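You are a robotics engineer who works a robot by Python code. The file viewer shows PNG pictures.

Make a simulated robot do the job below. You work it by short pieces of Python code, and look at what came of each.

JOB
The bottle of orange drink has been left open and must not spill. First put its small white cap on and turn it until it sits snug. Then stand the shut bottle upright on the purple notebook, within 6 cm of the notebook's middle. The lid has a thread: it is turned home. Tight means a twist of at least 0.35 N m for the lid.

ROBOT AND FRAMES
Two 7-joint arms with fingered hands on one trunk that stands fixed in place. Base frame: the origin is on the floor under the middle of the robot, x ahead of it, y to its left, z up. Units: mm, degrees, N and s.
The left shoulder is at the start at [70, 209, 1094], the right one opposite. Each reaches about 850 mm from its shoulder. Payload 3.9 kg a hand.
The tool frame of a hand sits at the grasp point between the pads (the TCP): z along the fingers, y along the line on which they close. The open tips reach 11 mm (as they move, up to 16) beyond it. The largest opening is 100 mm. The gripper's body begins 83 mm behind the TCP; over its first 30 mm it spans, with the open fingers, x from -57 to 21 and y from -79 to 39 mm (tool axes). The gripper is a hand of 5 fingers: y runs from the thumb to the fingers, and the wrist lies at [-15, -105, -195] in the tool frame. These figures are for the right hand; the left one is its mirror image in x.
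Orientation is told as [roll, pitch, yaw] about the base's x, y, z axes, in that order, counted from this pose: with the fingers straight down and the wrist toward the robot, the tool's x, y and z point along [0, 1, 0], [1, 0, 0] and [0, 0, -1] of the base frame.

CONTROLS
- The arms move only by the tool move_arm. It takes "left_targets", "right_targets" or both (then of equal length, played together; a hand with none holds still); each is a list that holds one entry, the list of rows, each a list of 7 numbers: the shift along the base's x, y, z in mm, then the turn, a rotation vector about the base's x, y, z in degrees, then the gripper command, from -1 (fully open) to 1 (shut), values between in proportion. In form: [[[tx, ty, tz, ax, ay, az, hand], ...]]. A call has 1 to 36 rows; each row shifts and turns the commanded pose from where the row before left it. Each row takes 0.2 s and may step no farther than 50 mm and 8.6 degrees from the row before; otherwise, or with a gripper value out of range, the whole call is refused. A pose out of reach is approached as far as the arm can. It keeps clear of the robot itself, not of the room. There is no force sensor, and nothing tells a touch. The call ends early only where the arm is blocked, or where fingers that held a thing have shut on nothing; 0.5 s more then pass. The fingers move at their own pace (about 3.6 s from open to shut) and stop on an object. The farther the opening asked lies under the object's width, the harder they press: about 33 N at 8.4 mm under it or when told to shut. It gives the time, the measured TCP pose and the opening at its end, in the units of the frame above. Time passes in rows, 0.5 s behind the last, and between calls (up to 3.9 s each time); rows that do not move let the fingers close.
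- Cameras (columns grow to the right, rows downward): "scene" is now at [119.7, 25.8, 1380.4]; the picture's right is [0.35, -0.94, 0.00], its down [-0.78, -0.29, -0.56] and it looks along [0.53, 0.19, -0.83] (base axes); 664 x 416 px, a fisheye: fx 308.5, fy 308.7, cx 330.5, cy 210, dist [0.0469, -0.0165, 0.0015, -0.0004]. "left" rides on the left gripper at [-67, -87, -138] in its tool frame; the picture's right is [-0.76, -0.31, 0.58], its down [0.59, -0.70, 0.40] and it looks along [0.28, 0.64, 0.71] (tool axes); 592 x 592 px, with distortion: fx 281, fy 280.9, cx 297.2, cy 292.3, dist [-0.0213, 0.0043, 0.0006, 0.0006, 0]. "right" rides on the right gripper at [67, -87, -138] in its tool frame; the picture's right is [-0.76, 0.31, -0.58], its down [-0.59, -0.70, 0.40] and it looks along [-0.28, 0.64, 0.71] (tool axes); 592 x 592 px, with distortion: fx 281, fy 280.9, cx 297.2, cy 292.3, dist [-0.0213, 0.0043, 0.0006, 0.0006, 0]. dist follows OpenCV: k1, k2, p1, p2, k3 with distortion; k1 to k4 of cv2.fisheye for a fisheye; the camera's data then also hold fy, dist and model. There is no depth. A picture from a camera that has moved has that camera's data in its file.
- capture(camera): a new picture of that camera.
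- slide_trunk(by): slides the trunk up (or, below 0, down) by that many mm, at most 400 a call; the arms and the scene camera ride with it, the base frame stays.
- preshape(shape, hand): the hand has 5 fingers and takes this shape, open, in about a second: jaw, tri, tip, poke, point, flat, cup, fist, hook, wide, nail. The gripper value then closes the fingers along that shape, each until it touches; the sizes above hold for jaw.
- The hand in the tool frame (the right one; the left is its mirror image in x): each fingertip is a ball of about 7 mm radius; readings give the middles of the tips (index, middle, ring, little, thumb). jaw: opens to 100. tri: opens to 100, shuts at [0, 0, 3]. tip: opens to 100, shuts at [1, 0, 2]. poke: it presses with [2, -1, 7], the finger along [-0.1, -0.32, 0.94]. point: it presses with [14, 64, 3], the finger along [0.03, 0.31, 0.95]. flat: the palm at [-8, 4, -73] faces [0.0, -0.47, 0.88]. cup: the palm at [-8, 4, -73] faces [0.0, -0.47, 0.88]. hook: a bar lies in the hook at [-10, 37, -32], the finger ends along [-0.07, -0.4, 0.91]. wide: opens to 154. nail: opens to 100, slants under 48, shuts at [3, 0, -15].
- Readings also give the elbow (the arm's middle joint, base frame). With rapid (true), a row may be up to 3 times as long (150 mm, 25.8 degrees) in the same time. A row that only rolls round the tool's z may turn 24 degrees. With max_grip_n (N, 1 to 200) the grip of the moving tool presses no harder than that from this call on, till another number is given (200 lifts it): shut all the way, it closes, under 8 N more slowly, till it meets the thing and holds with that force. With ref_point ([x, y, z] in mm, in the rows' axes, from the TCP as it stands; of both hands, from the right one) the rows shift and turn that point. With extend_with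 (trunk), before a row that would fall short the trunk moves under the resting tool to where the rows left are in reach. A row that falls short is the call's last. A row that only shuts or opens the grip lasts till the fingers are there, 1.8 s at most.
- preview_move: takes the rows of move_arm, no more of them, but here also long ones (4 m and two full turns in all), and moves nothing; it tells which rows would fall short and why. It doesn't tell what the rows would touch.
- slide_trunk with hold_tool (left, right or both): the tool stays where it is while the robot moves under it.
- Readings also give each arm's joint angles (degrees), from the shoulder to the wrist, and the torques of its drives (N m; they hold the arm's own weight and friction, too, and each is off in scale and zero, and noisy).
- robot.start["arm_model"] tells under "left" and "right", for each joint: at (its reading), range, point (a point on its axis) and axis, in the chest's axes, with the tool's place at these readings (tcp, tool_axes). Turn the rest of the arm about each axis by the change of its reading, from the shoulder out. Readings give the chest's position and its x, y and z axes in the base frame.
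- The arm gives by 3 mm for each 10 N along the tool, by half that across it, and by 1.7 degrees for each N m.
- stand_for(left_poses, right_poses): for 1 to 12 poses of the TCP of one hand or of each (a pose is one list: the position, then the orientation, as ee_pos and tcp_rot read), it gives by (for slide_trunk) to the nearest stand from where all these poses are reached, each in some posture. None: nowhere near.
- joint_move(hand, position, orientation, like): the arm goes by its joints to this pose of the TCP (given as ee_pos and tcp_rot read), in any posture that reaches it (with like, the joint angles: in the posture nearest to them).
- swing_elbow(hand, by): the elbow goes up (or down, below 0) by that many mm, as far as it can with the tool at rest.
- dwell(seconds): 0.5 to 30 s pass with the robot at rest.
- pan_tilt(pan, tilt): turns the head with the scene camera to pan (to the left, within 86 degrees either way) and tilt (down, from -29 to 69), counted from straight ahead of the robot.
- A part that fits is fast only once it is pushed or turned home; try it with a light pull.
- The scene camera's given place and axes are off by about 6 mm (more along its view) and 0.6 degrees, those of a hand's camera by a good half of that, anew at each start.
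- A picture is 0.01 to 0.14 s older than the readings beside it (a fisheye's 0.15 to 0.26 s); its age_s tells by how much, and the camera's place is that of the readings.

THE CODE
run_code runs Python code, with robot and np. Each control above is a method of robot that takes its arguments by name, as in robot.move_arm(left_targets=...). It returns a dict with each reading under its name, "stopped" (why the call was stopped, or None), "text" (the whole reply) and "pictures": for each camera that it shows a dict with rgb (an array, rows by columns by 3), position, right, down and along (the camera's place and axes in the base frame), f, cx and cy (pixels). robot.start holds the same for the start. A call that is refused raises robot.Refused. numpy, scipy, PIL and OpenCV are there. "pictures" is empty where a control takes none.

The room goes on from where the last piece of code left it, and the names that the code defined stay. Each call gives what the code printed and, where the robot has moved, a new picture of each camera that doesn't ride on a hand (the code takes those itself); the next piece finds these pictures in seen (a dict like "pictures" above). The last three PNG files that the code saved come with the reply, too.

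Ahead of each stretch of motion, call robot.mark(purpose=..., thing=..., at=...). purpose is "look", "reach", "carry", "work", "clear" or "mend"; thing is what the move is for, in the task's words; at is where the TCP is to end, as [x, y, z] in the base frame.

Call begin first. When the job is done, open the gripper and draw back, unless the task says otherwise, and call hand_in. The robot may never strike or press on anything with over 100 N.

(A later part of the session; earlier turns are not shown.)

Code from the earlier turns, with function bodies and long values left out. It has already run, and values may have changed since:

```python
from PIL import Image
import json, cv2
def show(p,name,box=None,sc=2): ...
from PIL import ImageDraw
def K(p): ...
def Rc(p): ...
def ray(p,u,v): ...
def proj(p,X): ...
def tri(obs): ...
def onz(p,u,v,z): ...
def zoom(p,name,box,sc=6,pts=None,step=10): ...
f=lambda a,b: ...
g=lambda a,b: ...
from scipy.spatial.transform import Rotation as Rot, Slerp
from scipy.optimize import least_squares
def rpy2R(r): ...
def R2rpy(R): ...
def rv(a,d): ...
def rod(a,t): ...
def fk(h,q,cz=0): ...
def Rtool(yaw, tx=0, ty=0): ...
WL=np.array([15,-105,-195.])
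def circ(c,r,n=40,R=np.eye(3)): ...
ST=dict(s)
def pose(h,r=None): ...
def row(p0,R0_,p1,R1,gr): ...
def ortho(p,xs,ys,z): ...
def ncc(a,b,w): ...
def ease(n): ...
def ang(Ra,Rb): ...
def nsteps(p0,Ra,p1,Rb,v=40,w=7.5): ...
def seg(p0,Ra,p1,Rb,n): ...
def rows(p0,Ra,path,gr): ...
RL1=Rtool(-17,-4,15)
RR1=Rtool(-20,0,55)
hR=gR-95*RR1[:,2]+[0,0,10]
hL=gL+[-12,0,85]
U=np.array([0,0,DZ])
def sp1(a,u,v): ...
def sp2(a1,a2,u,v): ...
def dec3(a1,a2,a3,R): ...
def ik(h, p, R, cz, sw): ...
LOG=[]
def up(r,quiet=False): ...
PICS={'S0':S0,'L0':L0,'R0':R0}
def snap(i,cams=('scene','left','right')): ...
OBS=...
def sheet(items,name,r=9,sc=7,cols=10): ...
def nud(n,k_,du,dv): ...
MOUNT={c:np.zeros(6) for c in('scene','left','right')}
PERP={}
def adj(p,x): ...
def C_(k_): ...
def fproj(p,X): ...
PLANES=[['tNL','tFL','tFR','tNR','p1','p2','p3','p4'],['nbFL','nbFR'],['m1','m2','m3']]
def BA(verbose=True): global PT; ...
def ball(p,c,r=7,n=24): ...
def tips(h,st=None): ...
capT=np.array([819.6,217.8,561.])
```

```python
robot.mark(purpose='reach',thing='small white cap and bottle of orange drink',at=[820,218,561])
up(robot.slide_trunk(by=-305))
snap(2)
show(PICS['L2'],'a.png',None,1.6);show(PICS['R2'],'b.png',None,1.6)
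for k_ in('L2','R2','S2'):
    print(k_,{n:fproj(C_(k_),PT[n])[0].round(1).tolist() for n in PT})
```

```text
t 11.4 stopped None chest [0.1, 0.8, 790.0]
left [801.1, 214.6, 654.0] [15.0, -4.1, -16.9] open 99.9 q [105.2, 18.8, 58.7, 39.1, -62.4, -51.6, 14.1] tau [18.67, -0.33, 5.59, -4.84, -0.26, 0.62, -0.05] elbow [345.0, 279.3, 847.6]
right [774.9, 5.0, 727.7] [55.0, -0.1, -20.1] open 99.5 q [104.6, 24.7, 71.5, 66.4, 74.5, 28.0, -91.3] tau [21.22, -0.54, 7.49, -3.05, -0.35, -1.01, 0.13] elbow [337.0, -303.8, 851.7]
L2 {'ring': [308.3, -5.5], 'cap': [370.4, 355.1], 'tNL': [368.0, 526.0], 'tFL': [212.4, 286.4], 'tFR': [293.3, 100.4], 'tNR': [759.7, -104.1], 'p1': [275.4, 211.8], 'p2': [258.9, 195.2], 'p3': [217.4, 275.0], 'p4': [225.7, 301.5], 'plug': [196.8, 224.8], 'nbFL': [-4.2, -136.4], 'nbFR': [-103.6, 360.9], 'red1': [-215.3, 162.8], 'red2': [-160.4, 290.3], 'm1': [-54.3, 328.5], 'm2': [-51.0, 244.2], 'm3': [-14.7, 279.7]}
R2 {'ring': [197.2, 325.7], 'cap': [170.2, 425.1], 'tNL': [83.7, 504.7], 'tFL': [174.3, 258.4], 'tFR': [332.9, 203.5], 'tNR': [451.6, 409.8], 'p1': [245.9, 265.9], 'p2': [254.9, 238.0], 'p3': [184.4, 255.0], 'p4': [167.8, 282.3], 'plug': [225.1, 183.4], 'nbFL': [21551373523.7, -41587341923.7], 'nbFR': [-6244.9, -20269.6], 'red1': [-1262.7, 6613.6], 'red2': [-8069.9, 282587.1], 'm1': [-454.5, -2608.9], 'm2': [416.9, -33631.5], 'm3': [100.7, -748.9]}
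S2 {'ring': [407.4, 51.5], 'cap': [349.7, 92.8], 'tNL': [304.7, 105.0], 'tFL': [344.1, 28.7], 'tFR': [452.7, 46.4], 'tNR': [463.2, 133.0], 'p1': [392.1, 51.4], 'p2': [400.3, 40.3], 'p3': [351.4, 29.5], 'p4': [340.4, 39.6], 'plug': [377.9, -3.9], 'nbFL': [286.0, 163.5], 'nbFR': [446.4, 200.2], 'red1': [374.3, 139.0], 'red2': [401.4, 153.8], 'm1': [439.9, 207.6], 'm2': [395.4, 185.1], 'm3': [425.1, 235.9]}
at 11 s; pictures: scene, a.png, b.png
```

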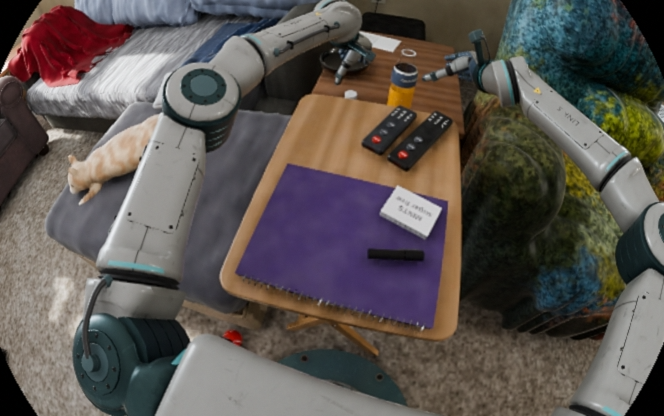

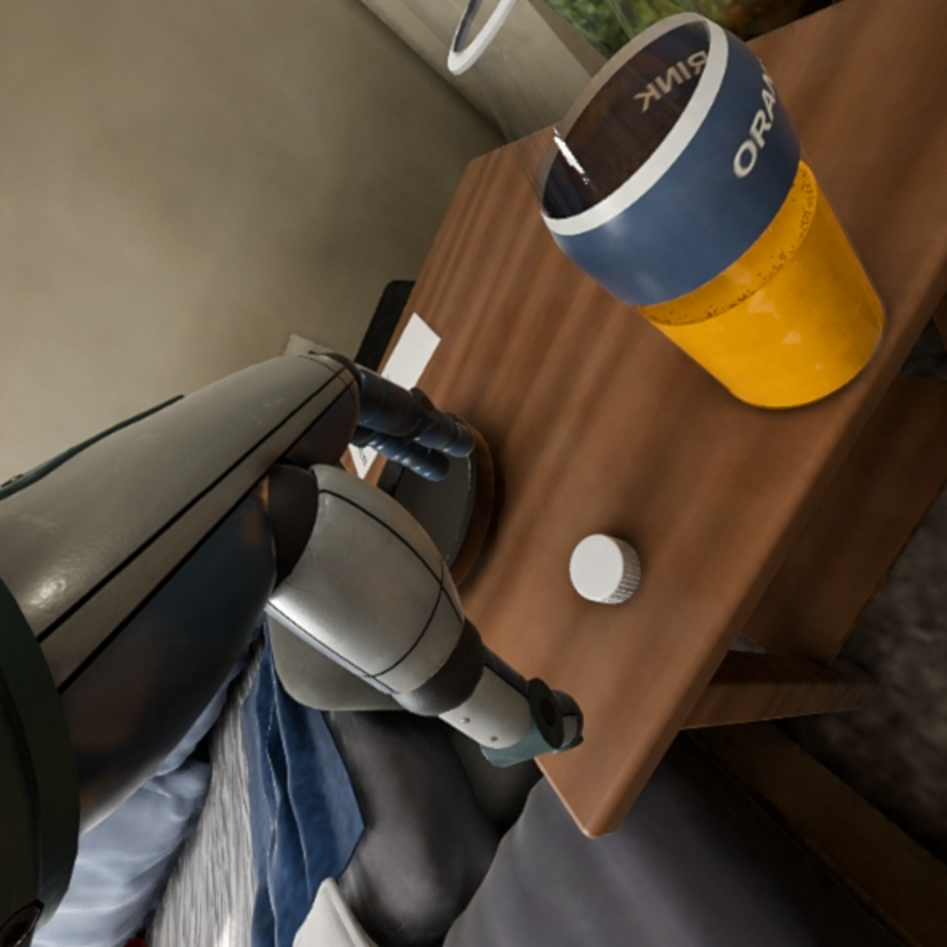

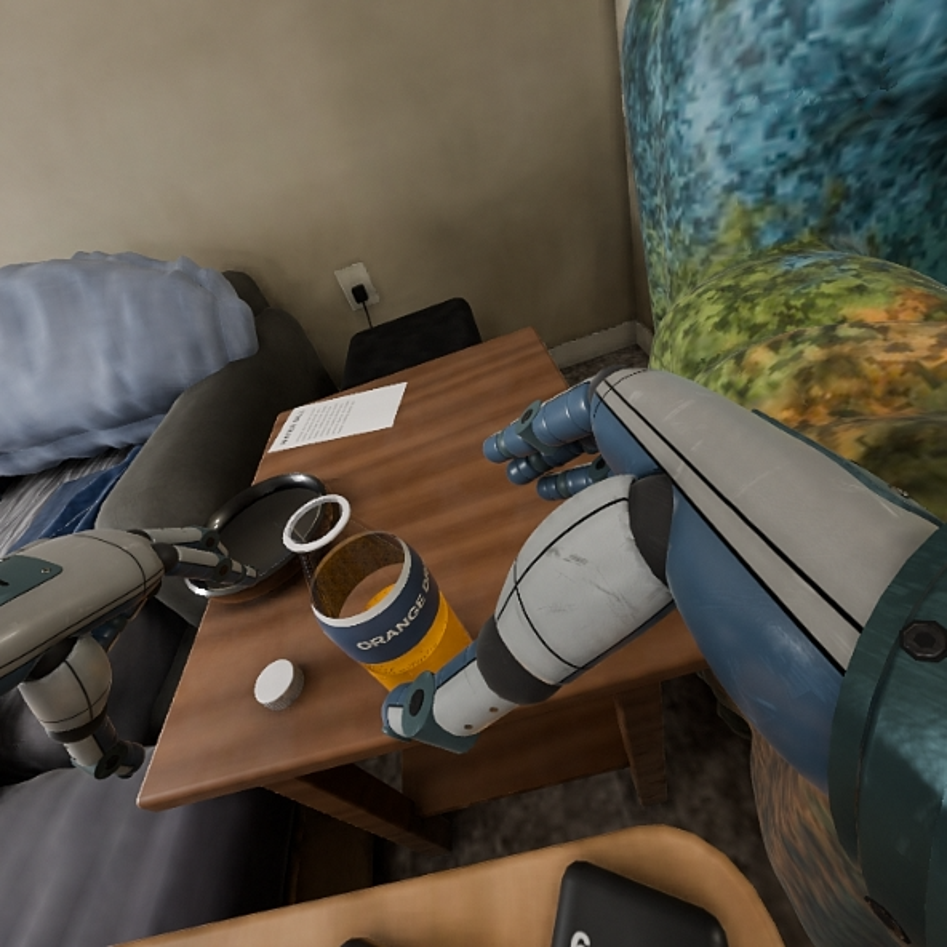

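```python
new={'R2':{'ring':f(317,523),'cap':f(274,681),'tNL':f(137,804),'tFL':f(278,414),'tFR':f(531,326),'p1':f(393,426),'p2':f(407,382),'p3':f(294,408),'p4':f(268,452),'plug':f(360,294)},
'L2':{'cap':f(595,568),'tNL':f(589,838),'tFR':f(470,160),'p1':f(441,340),'p2':f(415,312)},
'S2':{'ring':(408,52.5),'nbFL':(286.5,163.8),'nbFR':(447,200.5),'red1':(375,139.5),'red2':(402,154.3),'m1':(440.5,208),'m2':(396,185.5),'m3':(426,237)}}
sheet([(n,k_,uv) for k_ in new for n,uv in new[k_].items()],'c.png')
zoom(PICS['L2'],'a.png',(340,320,420,392),11)
zoom(PICS['R2'],'b.png',(145,295,305,455),6)
```

```text
at 11 s; pictures: c.png, a.png, b.png
```

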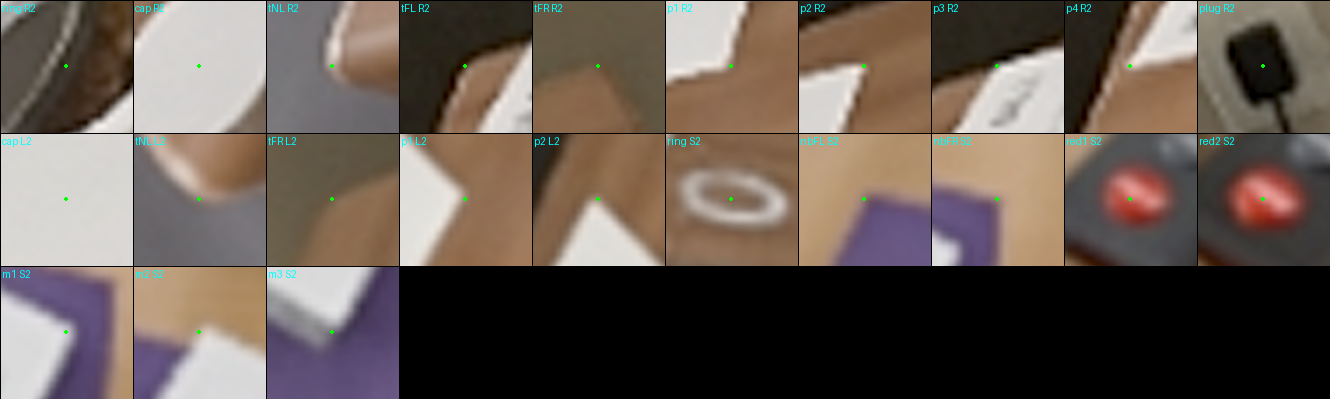

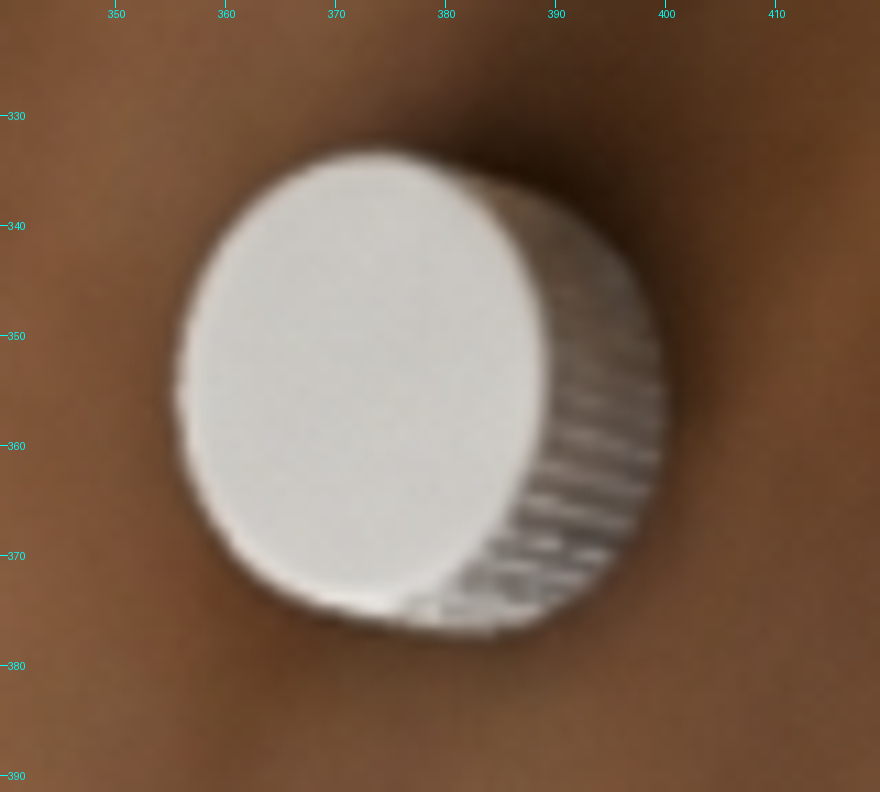

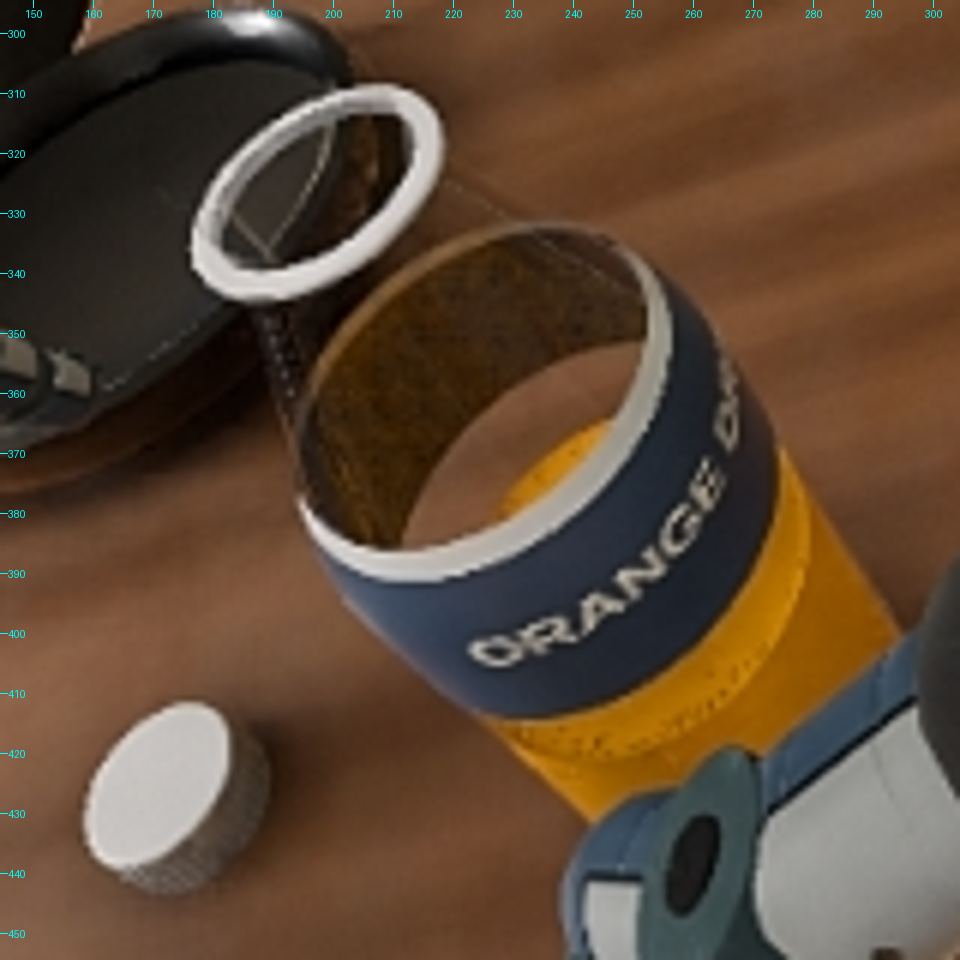

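```python
for k_ in new:
    for n,uv in new[k_].items(): OBS[n][k_]=uv
OBS['cap']['L2']=(372.1,354.3);OBS['cap']['R2']=(170.6,425.2);OBS['ring']['R2']=(197.1,325.8)
nud('ring','S2',.4,0);nud('nbFL','S2',.1,-.6);nud('red1','S2',.9,-.4);nud('red2','S2',.5,0);nud('m1','S2',1.4,-1);nud('m2','S2',.7,-1);nud('m3','S2',.5,.4);nud('p1','L2',0,-.5);nud('p1','R2',0,.4);nud('p4','R2',-.5,.6);nud('plug','R2',0,-.4)
del OBS['tNL']['L0']
BA()
c=PT['cap'];b=PT['ring'];zt=PT['p1'][2]
pts=np.vstack([circ(c,17.5),circ(c-[0,0,17],17.5),circ(b,17.5),circ([b[0],b[1],692],28),circ([b[0],b[1],650],31),circ([b[0],b[1],zt],31)])
zoom(C_('L2'),'a.png',(270,0,570,392),3,pts)
zoom(C_('R2'),'b.png',(145,295,305,455),6,pts)
zoom(C_('L2'),'c.png',(340,320,420,392),8,pts)
for z in (650,655,660): print(onz(C_('R2'),*f(120,944),z),onz(C_('R2'),*f(640,827),z))
print(onz(C_('R2'),*f(575,862),672),onz(C_('R2'),*f(575,862),677))
```

```text
scene [ 5.21  3.96 11.   -0.32  0.04  0.3 ] [2.26 2.14 2.64 0.14 0.16 0.14]
left [-1.18  1.49  6.68 -0.18  0.02  0.34] [1.41 1.27 2.54 0.1  0.1  0.12]
right [ 1.37 -0.47 -1.77 -0.2  -0.13  0.19] [1.13 1.12 2.47 0.08 0.11 0.13]
ring [810.4  81.3 729.2] [2.4 1.1 1.9] {'L0': 0.1, 'R0': 0.3, 'S0': 0.2, 'L1': 0.1, 'R2': 0.2, 'S2': 0.4}
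cap [822.  219.6 563.6] [2.5 1.4 2.1] {'L0': 0.4, 'R0': 0.5, 'S0': 0.1, 'L1': 0.4, 'R1': 0.4, 'R2': 0.3, 'L2': 0.3}
tNL [751.5 325.3 546.1] [2.4 1.5 2.1] {'R0': 0.3, 'S0': 1.1, 'L1': 0.2, 'R1': 0.9, 'R2': 0.8, 'L2': 0.1}
tFL [1285.8  386.9  546.3] [3.4 2.  2.2] {'L0': 0.4, 'R0': 0.8, 'S0': 1.1, 'L1': 0.1, 'R1': 0.8, 'R2': 0.2}
tFR [1329.5  -46.   546.9] [3.6 1.5 2.1] {'L0': 0.6, 'R0': 0.3, 'S0': 0.3, 'L1': 0.4, 'R2': 0.3, 'L2': 0.3}
tNR [ 796.6 -106.4  547.1] [2.5 1.5 2.2] {'R0': 1.2, 'S0': 0.9, 'R1': 0.6}
p1 [1158.5  166.   546.5] [3.  1.4 2.1] {'L0': 0.2, 'R0': 1.0, 'S0': 0.1, 'L1': 0.1, 'R1': 0.8, 'R2': 0.4, 'L2': 0.4}
p2 [1268.7  155.7  546.5] [3.3 1.5 2.1] {'L0': 0.4, 'R0': 0.5, 'S0': 0.2, 'L1': 0.1, 'R1': 0.2, 'R2': 0.3, 'L2': 0.0}
p3 [1287.7  357.   546.8] [3.4 1.9 2.1] {'L0': 0.5, 'R0': 0.6, 'S0': 0.2, 'L1': 0.4, 'R1': 0.4, 'R2': 0.4}
p4 [1178.2  366.8  546.8] [3.1 1.8 2.1] {'L0': 0.1, 'R0': 0.5, 'S0': 0.4, 'L1': 0.2, 'R1': 0.2, 'R2': 0.5}
plug [2030.3  414.8  472.3] [11.2  3.8  4.8] {'L0': 0.2, 'R0': 0.4, 'S0': 0.3, 'R1': 0.3, 'R2': 0.3}
nbFL [438.4 219.1 668.5] [2.2 1.5 2.8] {'L0': 0.0, 'S0': 0.4, 'S2': 0.2}
nbFR [455.5 -60.3 668.6] [2.3 1.3 2.9] {'R0': 0.4, 'S0': 0.3, 'S2': 0.3}
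red1 [541.2  87.5 677.9] [2.6 1.4 3.1] {'R0': 0.2, 'S0': 0.3, 'S2': 0.2}
red2 [521.9  32.9 677.2] [2.6 1.3 3.1] {'R0': 0.1, 'S0': 0.4, 'S2': 0.1}
m1 [428.5 -50.3 681. ] [2.3 1.3 3. ] {'R0': 0.2, 'S0': 0.2, 'S2': 0.6}
m2 [446.9  27.5 680.7] [2.3 1.3 3. ] {'R0': 0.3, 'S0': 0.2, 'S2': 0.4}
m3 [370.2 -36.4 679.8] [2.2 1.3 3. ] {'R0': 0.4, 'S0': 0.3, 'S2': 1.2}
[674.7 182.9 650. ] [698.4 -33.  650. ]
[674.5 177.7 655. ] [697.7 -33.1 655. ]
[674.3 172.6 660. ] [696.9 -33.1 660. ]
[687.8 -10.8 672. ] [687.3 -11.4 677. ]
at 11 s; pictures: a.png, b.png, c.png
```

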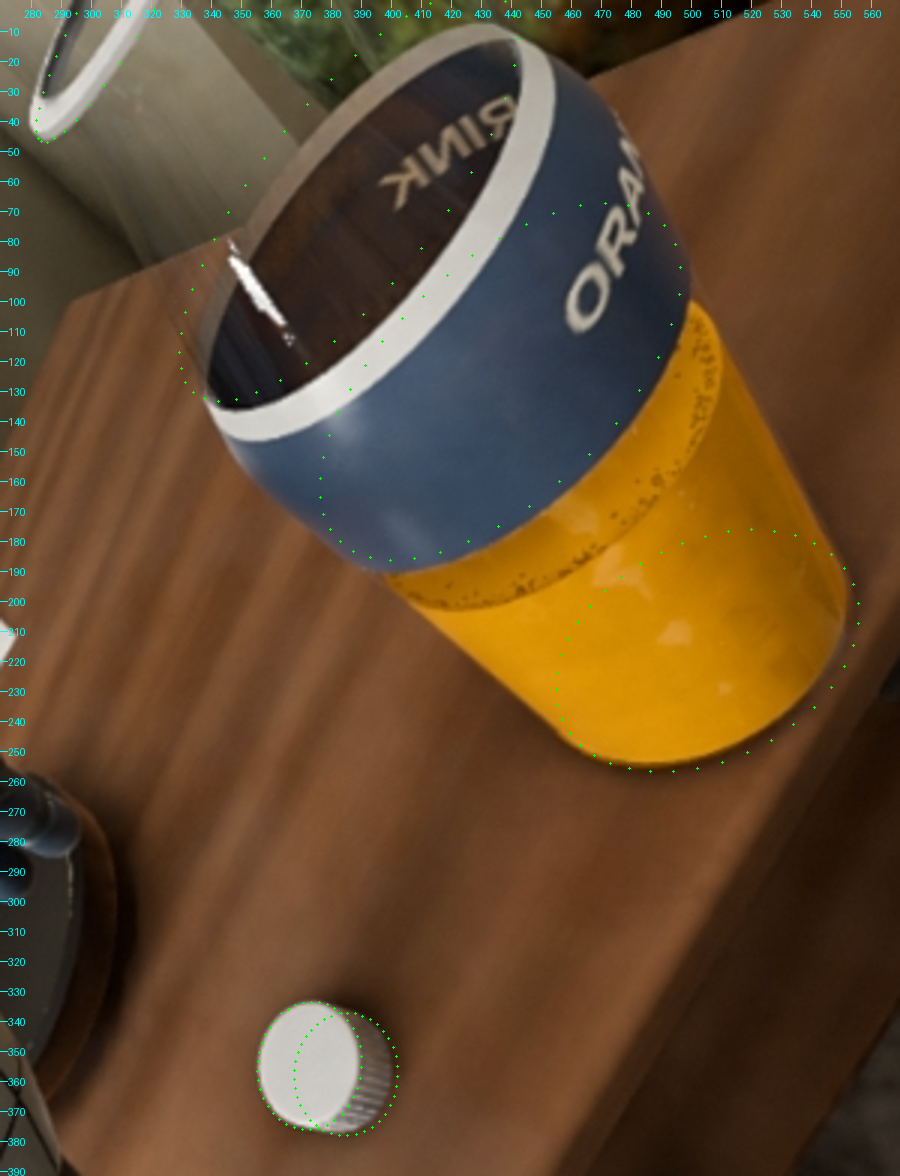

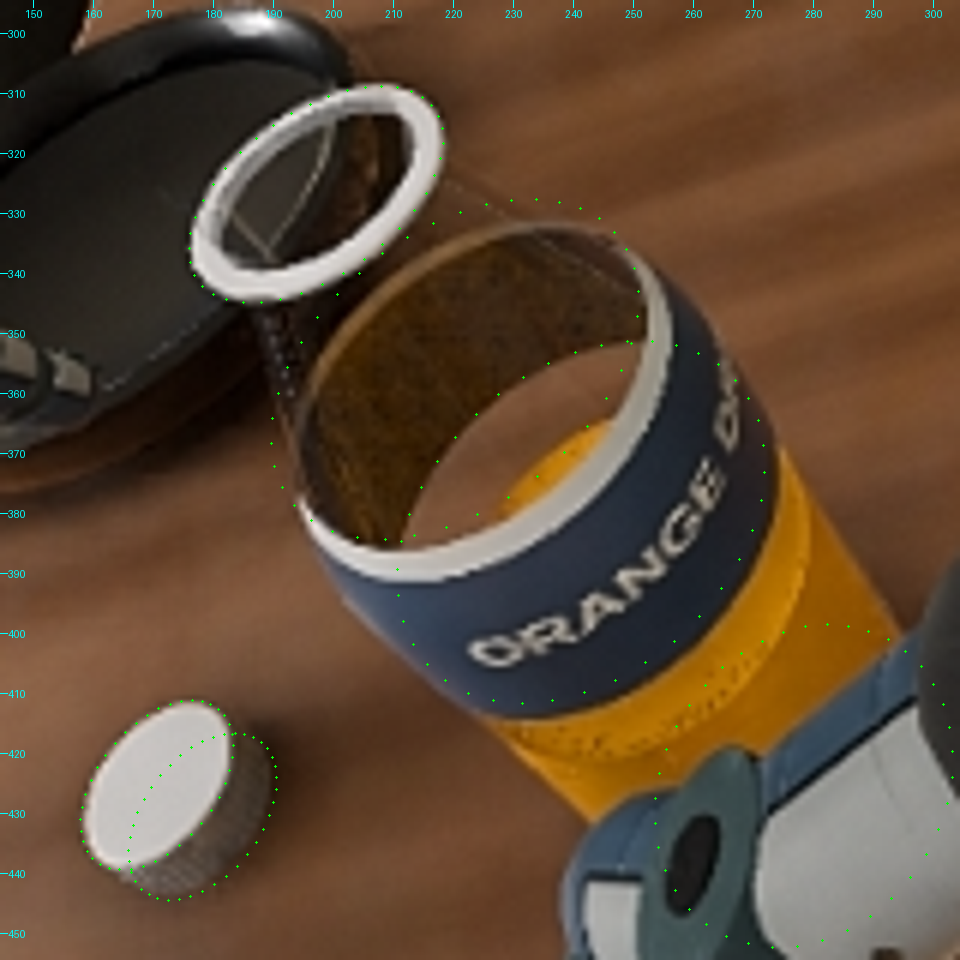

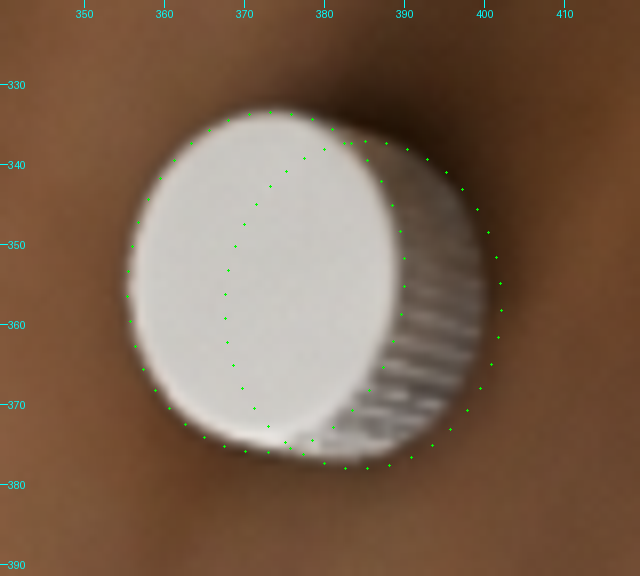

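```python
CMD={'left':(hL+U+[0,1.5,-304],RL1),'right':(hR+U+[0,-1.5,-304],RR1)};GR={'left':-1,'right':-1}
def go(left=None,right=None,gl=None,gr=None,n=None,v=40,w=7.5,preview=False,**kw):
    T={h:t for h,t in(('left',left),('right',right)) if t is not None};G={'left':gl,'right':gr}
    n=n or max(nsteps(*pose(h),*T[h],v,w) for h in T);a={}
    for h in T:
        p_,R_=pose(h);g_=GR[h] if G[h] is None else G[h]
        a[h+'_targets']=[rows(p_,R_,seg(p_,R_,*T[h],n),g_)]
        if not preview: GR[h]=g_ if np.ndim(g_)==0 else g_[-1]
    if preview: print(robot.preview_move(**a)['text'][:700]);return
    r=up(robot.move_arm(**a,**kw));return r
RL2=Rtool(-8,-7,12)
robot.mark(purpose='reach',thing='small white cap',at=[821,220,563])
r=go(left=([819,219.5,592],RL2),gl=0.0,n=7)
print(r['text'][:300]);print(ST['left_fingertips']);print(tips('left'))
snap(3)
def enh(p,name,box,sc=6,pts=None,gain=3):
    q=dict(p);a=p['rgb'].astype(np.float32);q['rgb']=np.clip(110+gain*(a-cv2.GaussianBlur(a,(0,0),5))+.4*(a-110),0,255).astype(np.uint8);zoom(q,name,box,sc,pts)
zoom(C_('L3'),'a.png',(220,230,420,490),4,np.vstack([circ(c,17)]+[ball(C_('L3'),t) for t in tips('left')[[0,1,4]]]))
zoom(C_('R3'),'b.png',(50,290,270,500),5,np.vstack([circ(c,17)]+[ball(C_('R3'),t) for t in tips('left')[[0,1,4]]]))
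enh(C_('R3'),'c.png',(145,280,245,370),9,circ(b+[0,0,15],14,12))
```

```text
t 13.1 stopped None chest [0.1, 0.8, 790.0]
left [818.7, 219.0, 590.8] [12.1, -7.0, -8.2] open 49.6 q [97.8, 13.5, 53.6, 30.6, -64.6, -43.7, 22.4] tau [19.99, 0.09, 4.0, -5.52, -0.3, 0.64, -0.01] elbow [354.3, 255.2, 811.9]
right [774.9, 5.3, 727.2] [55.0, -0.1, -20.1] open 99.5 q [104.6, 24.7, 71.5, 66.4, 74.5, 27.9, -91.2] tau [21.15, 0.17, 7.84, -2.96, -0.26, -0.95, 0.07] elbow [337.0, -303.8, 851.7]
time_s: 13.1
left_ee_pos: [818.7, 219.0, 590.8]
left_tcp_rot: [12.1, -7.0, -8.2]
left_opening: 49.6
left_shape: tri
left_fingertips: [[-8.5, 32.3, 4.3], [8.5, 31.1, 3.9], [22.8, -16.8, -41.5], [33.5, -15.8, -47.8], [-0.1, -32.9, 3.7]]
left_joint angles: [97.8, 13.5, 53.6, 30.6, -64.6, -43.7, 22.4]
l
[[-8.5, 32.3, 4.3], [8.5, 31.1, 3.9], [22.8, -16.8, -41.5], [33.5, -15.8, -47.8], [-0.1, -32.9, 3.7]]
[[850.1  206.99 588.79]
 [850.8  223.6  592.57]
 [798.66 235.62 633.77]
 [799.94 244.67 642.23]
 [786.91 224.27 583.18]]
at 13 s; pictures: scene, a.png, b.png, c.png
```

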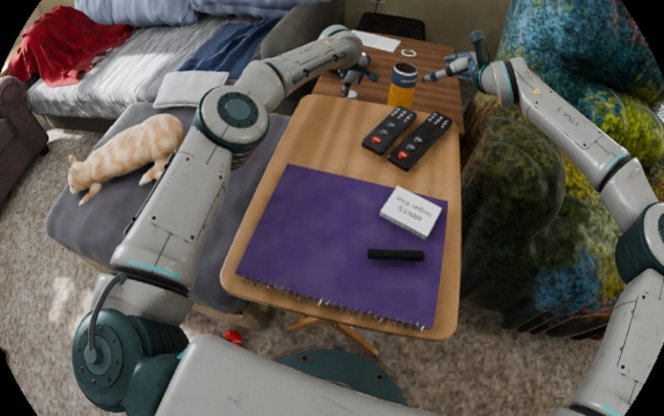

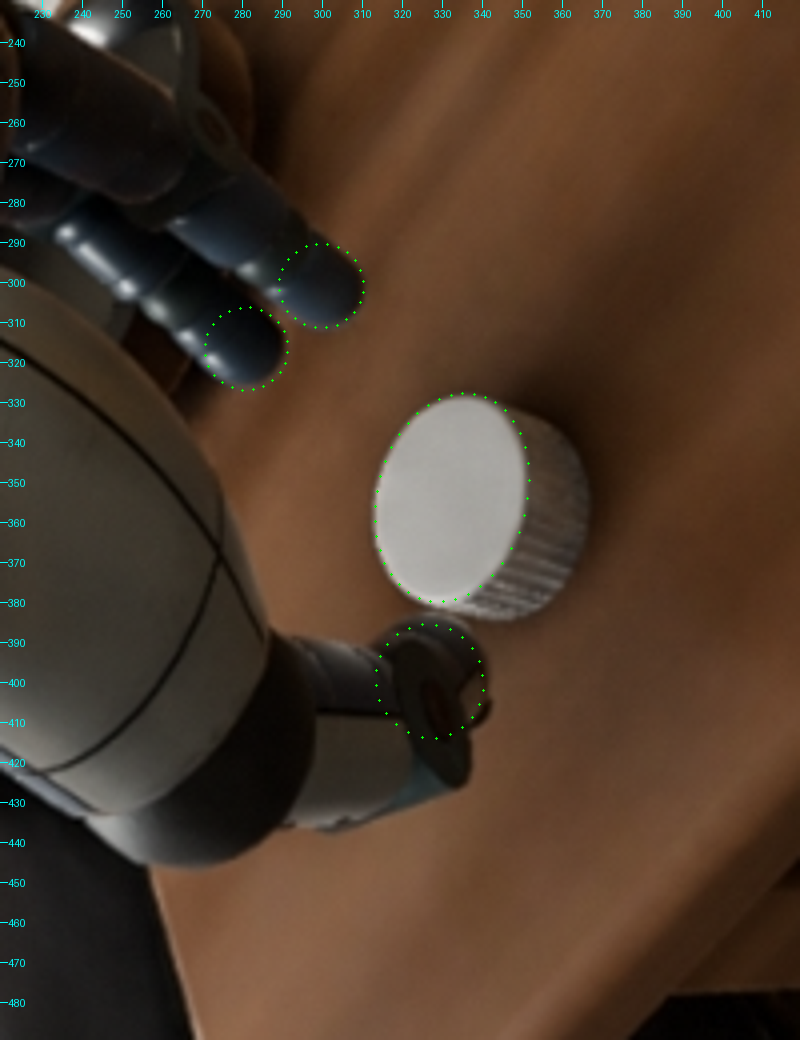

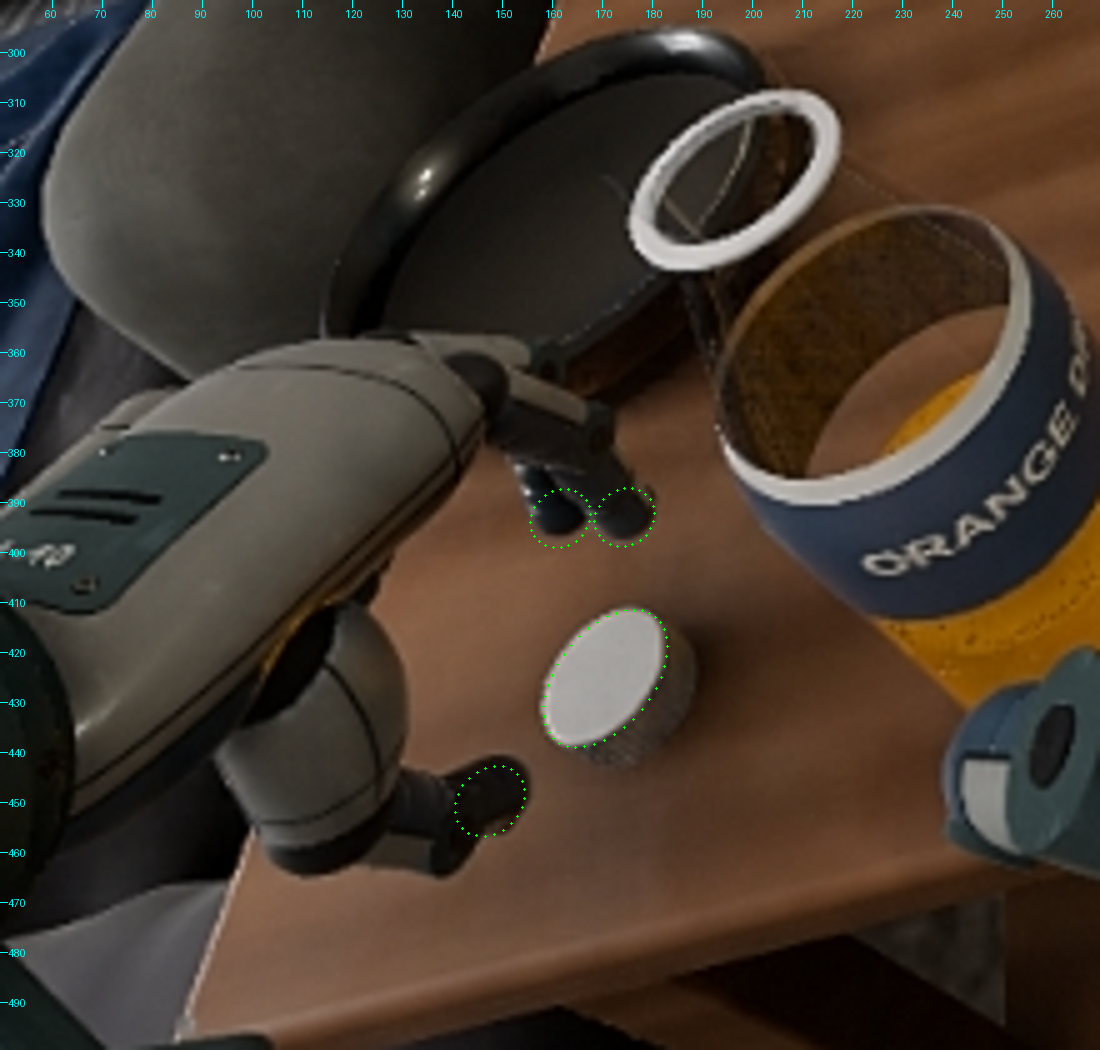

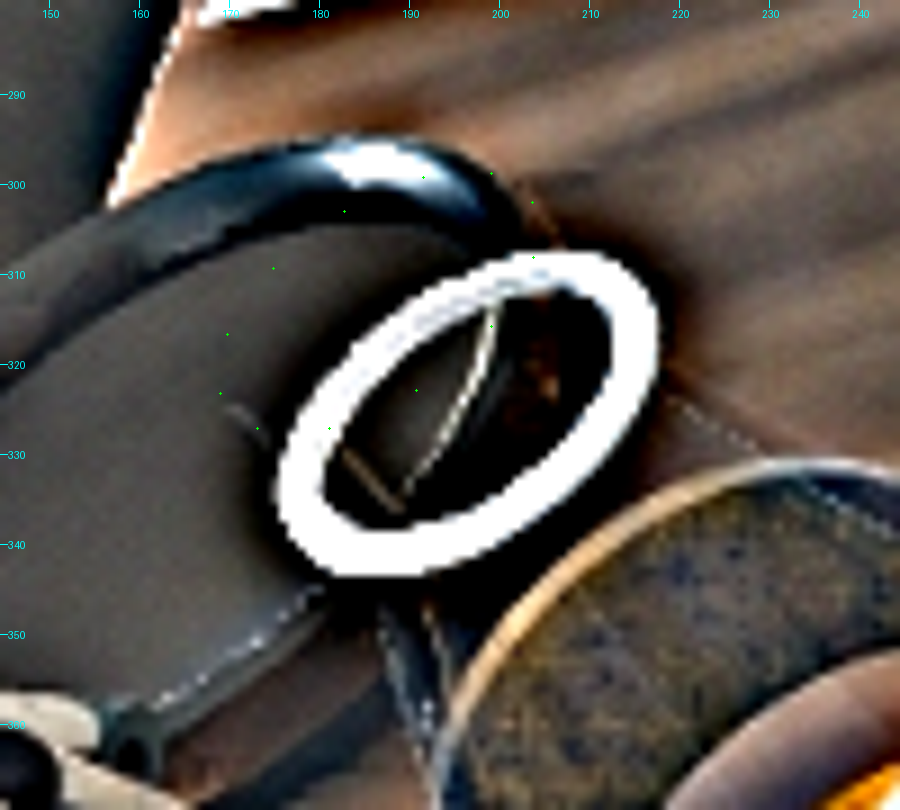

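```python
p_,R_=pose('left')
for nm,a_,b_ in (('knuckle',(330,419),(139,459.5)),('thumb',(327,398),(148,448)),('index',(300,300.5),(174,392)),('middle',(281,316),(161.5,392))):
    X,e=tri([(C_('L3'),*a_),(C_('R3'),*b_)]);print(nm,R_.T@(X-p_),e)
RL3=Rtool(30,-3.7,-15)
gL=np.array([822,219.6,0])-RL3@[0,0.8,4];gL[2]=561.5
print(gL,gL+RL3@WL,np.linalg.norm(gL+RL3@WL-[70.1,209.5,790]),gL+RL3@[-67,-87,-138])
go(left=(gL,RL3),n=9,preview=True)
r=go(left=(gL,RL3),n=9)
print(tips('left'))
snap(4)
zoom(C_('L4'),'a.png',(230,270,390,450),5,np.vstack([circ(c,17)]+[ball(C_('L4'),t) for t in tips('left')[[0,1,4]]]))
zoom(C_('R4'),'b.png',(100,360,230,480),8,np.vstack([circ(c,17)]+[ball(C_('R4'),t) for t in tips('left')[[0,1,4]]]))
```

```text
knuckle [ -2.58 -44.89  -8.15] [[-1.9, -0.5], [0.6, 0.6]]
thumb [  0.84 -31.18   5.64] [[-0.9, -0.2], [0.3, 0.3]]
index [-7.99 33.23  4.52] [[-1.0, 0.0], [0.4, 0.3]]
middle [ 9.39 32.7   4.78] [[-0.6, 0.1], [0.3, 0.1]]
[820.58 219.97 561.5 ] [687.04 217.89 738.81] 619.1196658455847 [751.47 146.59 706.21]
every row is in reach
left fingertips at the last pose, as now bent (base frame): [[853.0, 228.0, 562.0], [845.0, 243.0, 557.0], [788.0, 239.0, 594.0], [783.0, 249.0, 598.0], [793.0, 203.0, 557.0]]
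t 15.2 stopped None chest [-0.4, 0.8, 790.0]
left [819.9, 221.7, 564.2] [-15.2, -3.6, 30.0] open 49.6 q [97.1, 12.8, 44.7, 30.6, -60.7, -43.3, 69.6] tau [17.8, -0.83, 3.76, -5.56, -0.09, 0.31, -0.09] elbow [355.9, 252.8, 807.3]
right [774.5, 5.3, 727.6] [55.0, -0.1, -20.1] open 99.5 q [104.6, 24.7, 71.5, 66.4, 74.5, 27.9, -91.2] tau [21.4, 0.11, 7.66, -3.0, -0.31, -0.94, 0.1] elbow [337.0, -303.8, 851.7]
[[852.59 229.8  564.31]
 [843.52 243.63 560.17]
 [787.09 240.72 597.15]
 [781.78 251.49 600.48]
 [792.81 205.76 558.97]]
at 15 s; pictures: scene, a.png, b.png
```

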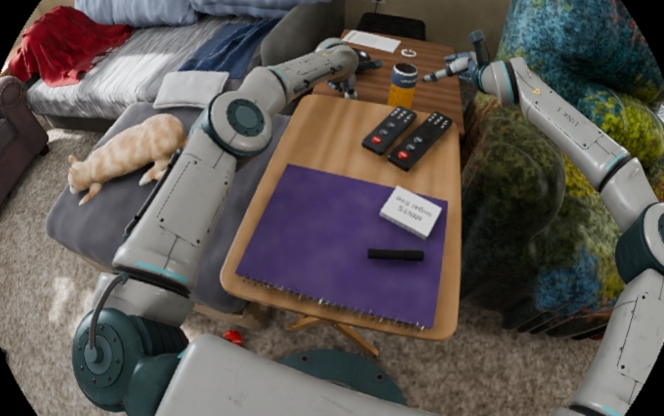

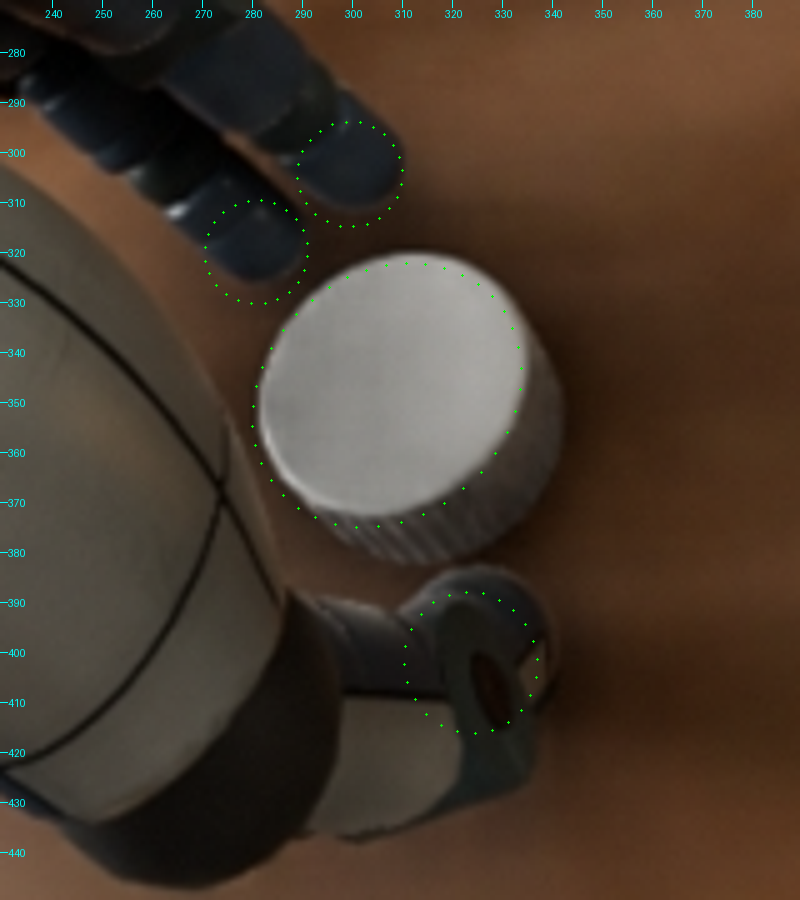

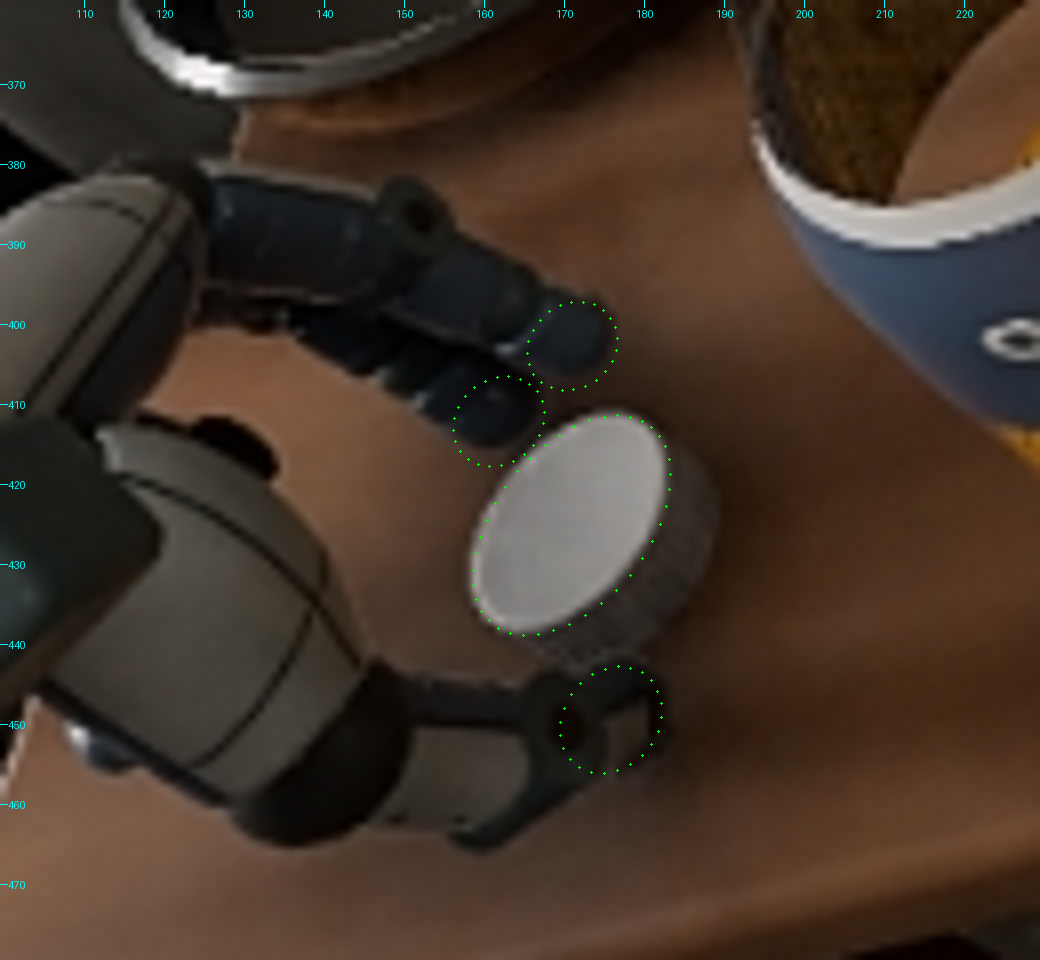

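```python
r=robot.capture(camera='left');print(r['text']);print([k for k in r])
CAMT={}
for h,k_ in(('left','L'),('right','R')):
    for i in range(5):
        p=PICS[k_+str(i)];p_,R_=pose(h,p['st']);print(k_,i,R_.T@(p['position']-p_),np.degrees(Rot.from_matrix(R_.T@Rc(p)).as_rotvec()))
print(ST['left_fingertips'])
OBS['cap']['L3']=(332,353.7);OBS['cap']['L4']=(307.8,346.2)
BA(False);print(PT['cap'],PT['p1'],PT['ring'],PERP['L4'],PERP['L3'])
```

```text
taken
['stopped', 'text', 'taken', 'pictures']
L 0 [ -68.95  -86.09 -137.8 ] [ -37.79  -45.61 -138.96]
L 1 [ -65.78  -84.93 -136.13] [ -37.66  -45.56 -138.63]
L 2 [ -67.23  -85.77 -136.99] [ -37.61  -45.65 -138.75]
L 3 [ -67.21  -86.09 -137.02] [ -37.6   -45.49 -138.7 ]
L 4 [ -68.53  -85.29 -138.22] [ -37.43  -45.75 -138.83]
R 0 [  66.52  -85.65 -135.35] [-37.52  45.28 139.04]
R 1 [  66.13  -86.72 -136.32] [-37.93  45.38 138.82]
R 2 [  67.18  -87.24 -136.03] [-37.62  45.62 138.82]
R 3 [  67.18  -87.24 -136.03] [-37.63  45.59 138.8 ]
R 4 [  67.16  -87.34 -136.06] [-37.59  45.63 138.78]
[[-8.5, 32.3, 4.3], [8.5, 31.1, 3.9], [22.8, -16.8, -41.5], [33.5, -15.8, -47.8], [0.6, -31.7, 3.2]]
scene [ 4.88  3.37 11.83 -0.3   0.06  0.33] [2.09 1.96 2.41 0.14 0.16 0.14]
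left [-2.01  0.97  7.83 -0.15  0.03  0.37] [1.03 0.69 2.06 0.09 0.09 0.12]
right [ 1.42 -1.05 -0.74 -0.19 -0.13  0.24] [0.99 0.86 2.08 0.07 0.1  0.12]
[823.62 219.98 563.13] [1160.06  166.03  546.24] [811.89  81.48 728.8 ] [-0.05  0.04 -0.01 -0.01 -0.01  0.  ] [-0.02 -0.13  0.03  0.02 -0.   -0.  ]
at 15 s; pictures: none, as the robot has not moved
```

```python
for nm,a_,b_ in (('cap',(307.8,346.2),(170.6,425)),('thumb',(326,398),(176.5,449)),('index',(300,300.5),(170.3,401)),('middle',(281,315.5),(160.5,410.5))):
    print(nm,tri([(C_('L4'),*a_),(C_('R4'),*b_)]))
print(tips('left')[[4,0,1]])
for l in LOG: print(l['left_joint torques'],l['left_joint angles'])
def gam(p,g_=.55):
    q=dict(p);q['rgb']=(255*(p['rgb']/255.)**g_).astype(np.uint8);return q
zoom(gam(C_('R4')),'b.png',(130,385,220,480),9)
zoom(gam(C_('S4')),'a.png',(310,40,440,125),8)
```

```text
cap (array([822.6, 219.1, 564.9]), [[-0.0, 0.3], [0.0, -0.2]])
thumb (array([796. , 206.9, 556.6]), [[-0.3, 0.8], [0.2, -0.4]])
index (array([855.4, 230.3, 566.1]), [[-0.1, -0.2], [0.0, 0.1]])
middle (array([844.8, 242.4, 565. ]), [[0.0, 0.0], [-0.0, -0.0]])
[[792.81 205.76 558.97]
 [852.59 229.8  564.31]
 [843.52 243.63 560.17]]
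[9.93, -2.35, -4.87, -7.16, 0.46, 0.11, -0.07] [156.2, -17.9, -38.8, 125.8, -103.8, 42.0, 83.0]
[19.56, -0.88, 5.85, -5.84, -0.06, 0.47, -0.09] [105.9, 18.3, 56.5, 39.0, -60.4, -50.8, 13.6]
[18.88, -0.38, 5.77, -5.39, -0.17, 0.59, -0.06] [105.9, 18.3, 56.4, 39.0, -60.3, -50.9, 13.6]
[18.67, -0.33, 5.59, -4.84, -0.26, 0.62, -0.05] [105.2, 18.8, 58.7, 39.1, -62.4, -51.6, 14.1]
[19.99, 0.09, 4.0, -5.52, -0.3, 0.64, -0.01] [97.8, 13.5, 53.6, 30.6, -64.6, -43.7, 22.4]
[17.8, -0.83, 3.76, -5.56, -0.09, 0.31, -0.09] [97.1, 12.8, 44.7, 30.6, -60.7, -43.3, 69.6]
at 15 s; pictures: b.png, a.png
```

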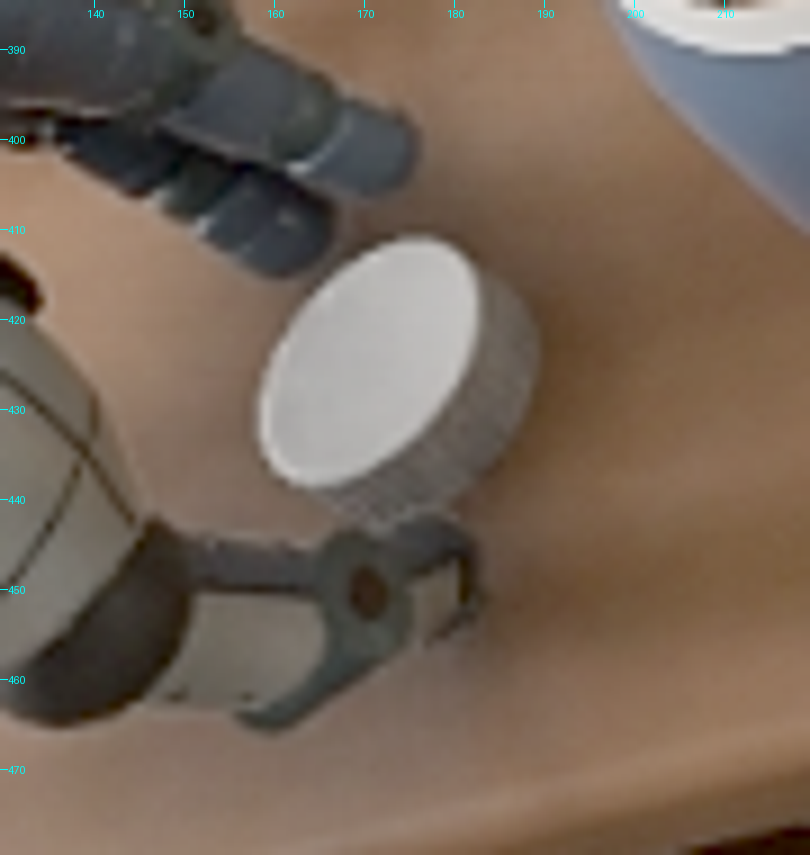

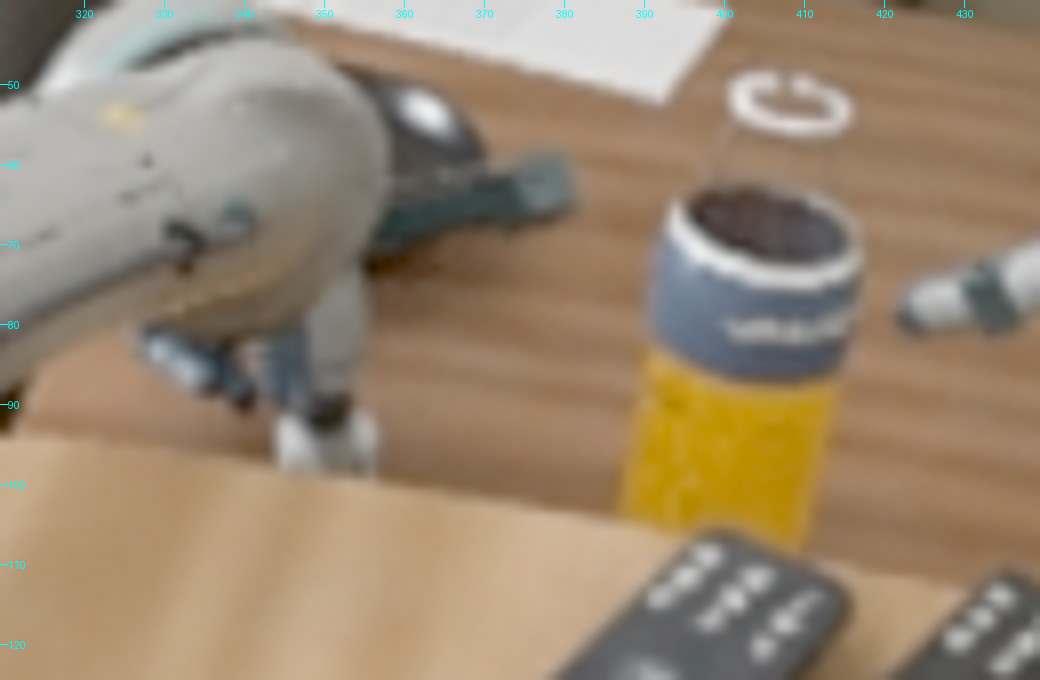

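```python
RL4=Rtool(36,0.2,-19)
p_,R_=pose('left');th=np.array([0,-32,5.])
gL=np.array([822.6,219.8,0])-RL4@[0,0.8,4];gL[2]=(p_+R_@th)[2]+0.8-(RL4@th)[2]
print(gL,np.linalg.norm(gL+RL4@WL-[70.1,209.5,790]))
rw=rows(p_,R_,seg(p_,R_,gL,RL4,3),0.0)+[[0,0,0,0,0,0,1]]*2
print(robot.preview_move(left_targets=[rw])['text'])
r=up(robot.move_arm(left_targets=[rw],max_grip_n=12));GR['left']=1
print(ST['left_fingertips']);print(tips('left'))
snap(5)
zoom(gam(C_('L5')),'a.png',(230,270,390,450),5,circ(PT['cap'],17))
zoom(gam(C_('R5')),'b.png',(130,385,220,480),9,circ(PT['cap'],17))
```

```text
[821.2  220.39 562.79] 622.9317861408018
every row is in reach
left fingertips at the last pose, as now bent (base frame): [[853.0, 230.0, 559.0], [844.0, 243.0, 553.0], [788.0, 237.0, 592.0], [782.0, 247.0, 595.0], [797.0, 199.0, 557.0]]
t 18.3 stopped None chest [-0.4, 0.7, 790.0]
left [823.7, 219.4, 564.4] [-19.2, -0.1, 36.3] open 29.7 q [94.5, 10.6, 46.3, 24.2, -56.5, -47.0, 73.4] tau [16.15, -0.79, 2.46, -3.75, 0.12, -0.1, -0.07] elbow [357.1, 237.6, 794.2]
right [774.4, 5.2, 727.7] [55.0, -0.1, -20.1] open 99.5 q [104.6, 24.7, 71.5, 66.4, 74.5, 27.9, -91.2] tau [21.49, -0.11, 7.79, -2.98, -0.27, -0.96, 0.08] elbow [337.0, -303.8, 851.7]
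[[-10.3, 18.9, 4.3], [8.8, 23.9, 2.3], [22.9, -18.6, -50.1], [32.3, -17.4, -59.5], [0.6, -20.2, 1.4]]
[[845.53 221.61 563.76]
 [838.5  239.64 559.38]
 [786.1  239.06 604.15]
 [779.97 249.41 609.94]
 [807.36 207.53 562.85]]
at 18 s; pictures: scene, a.png, b.png
```

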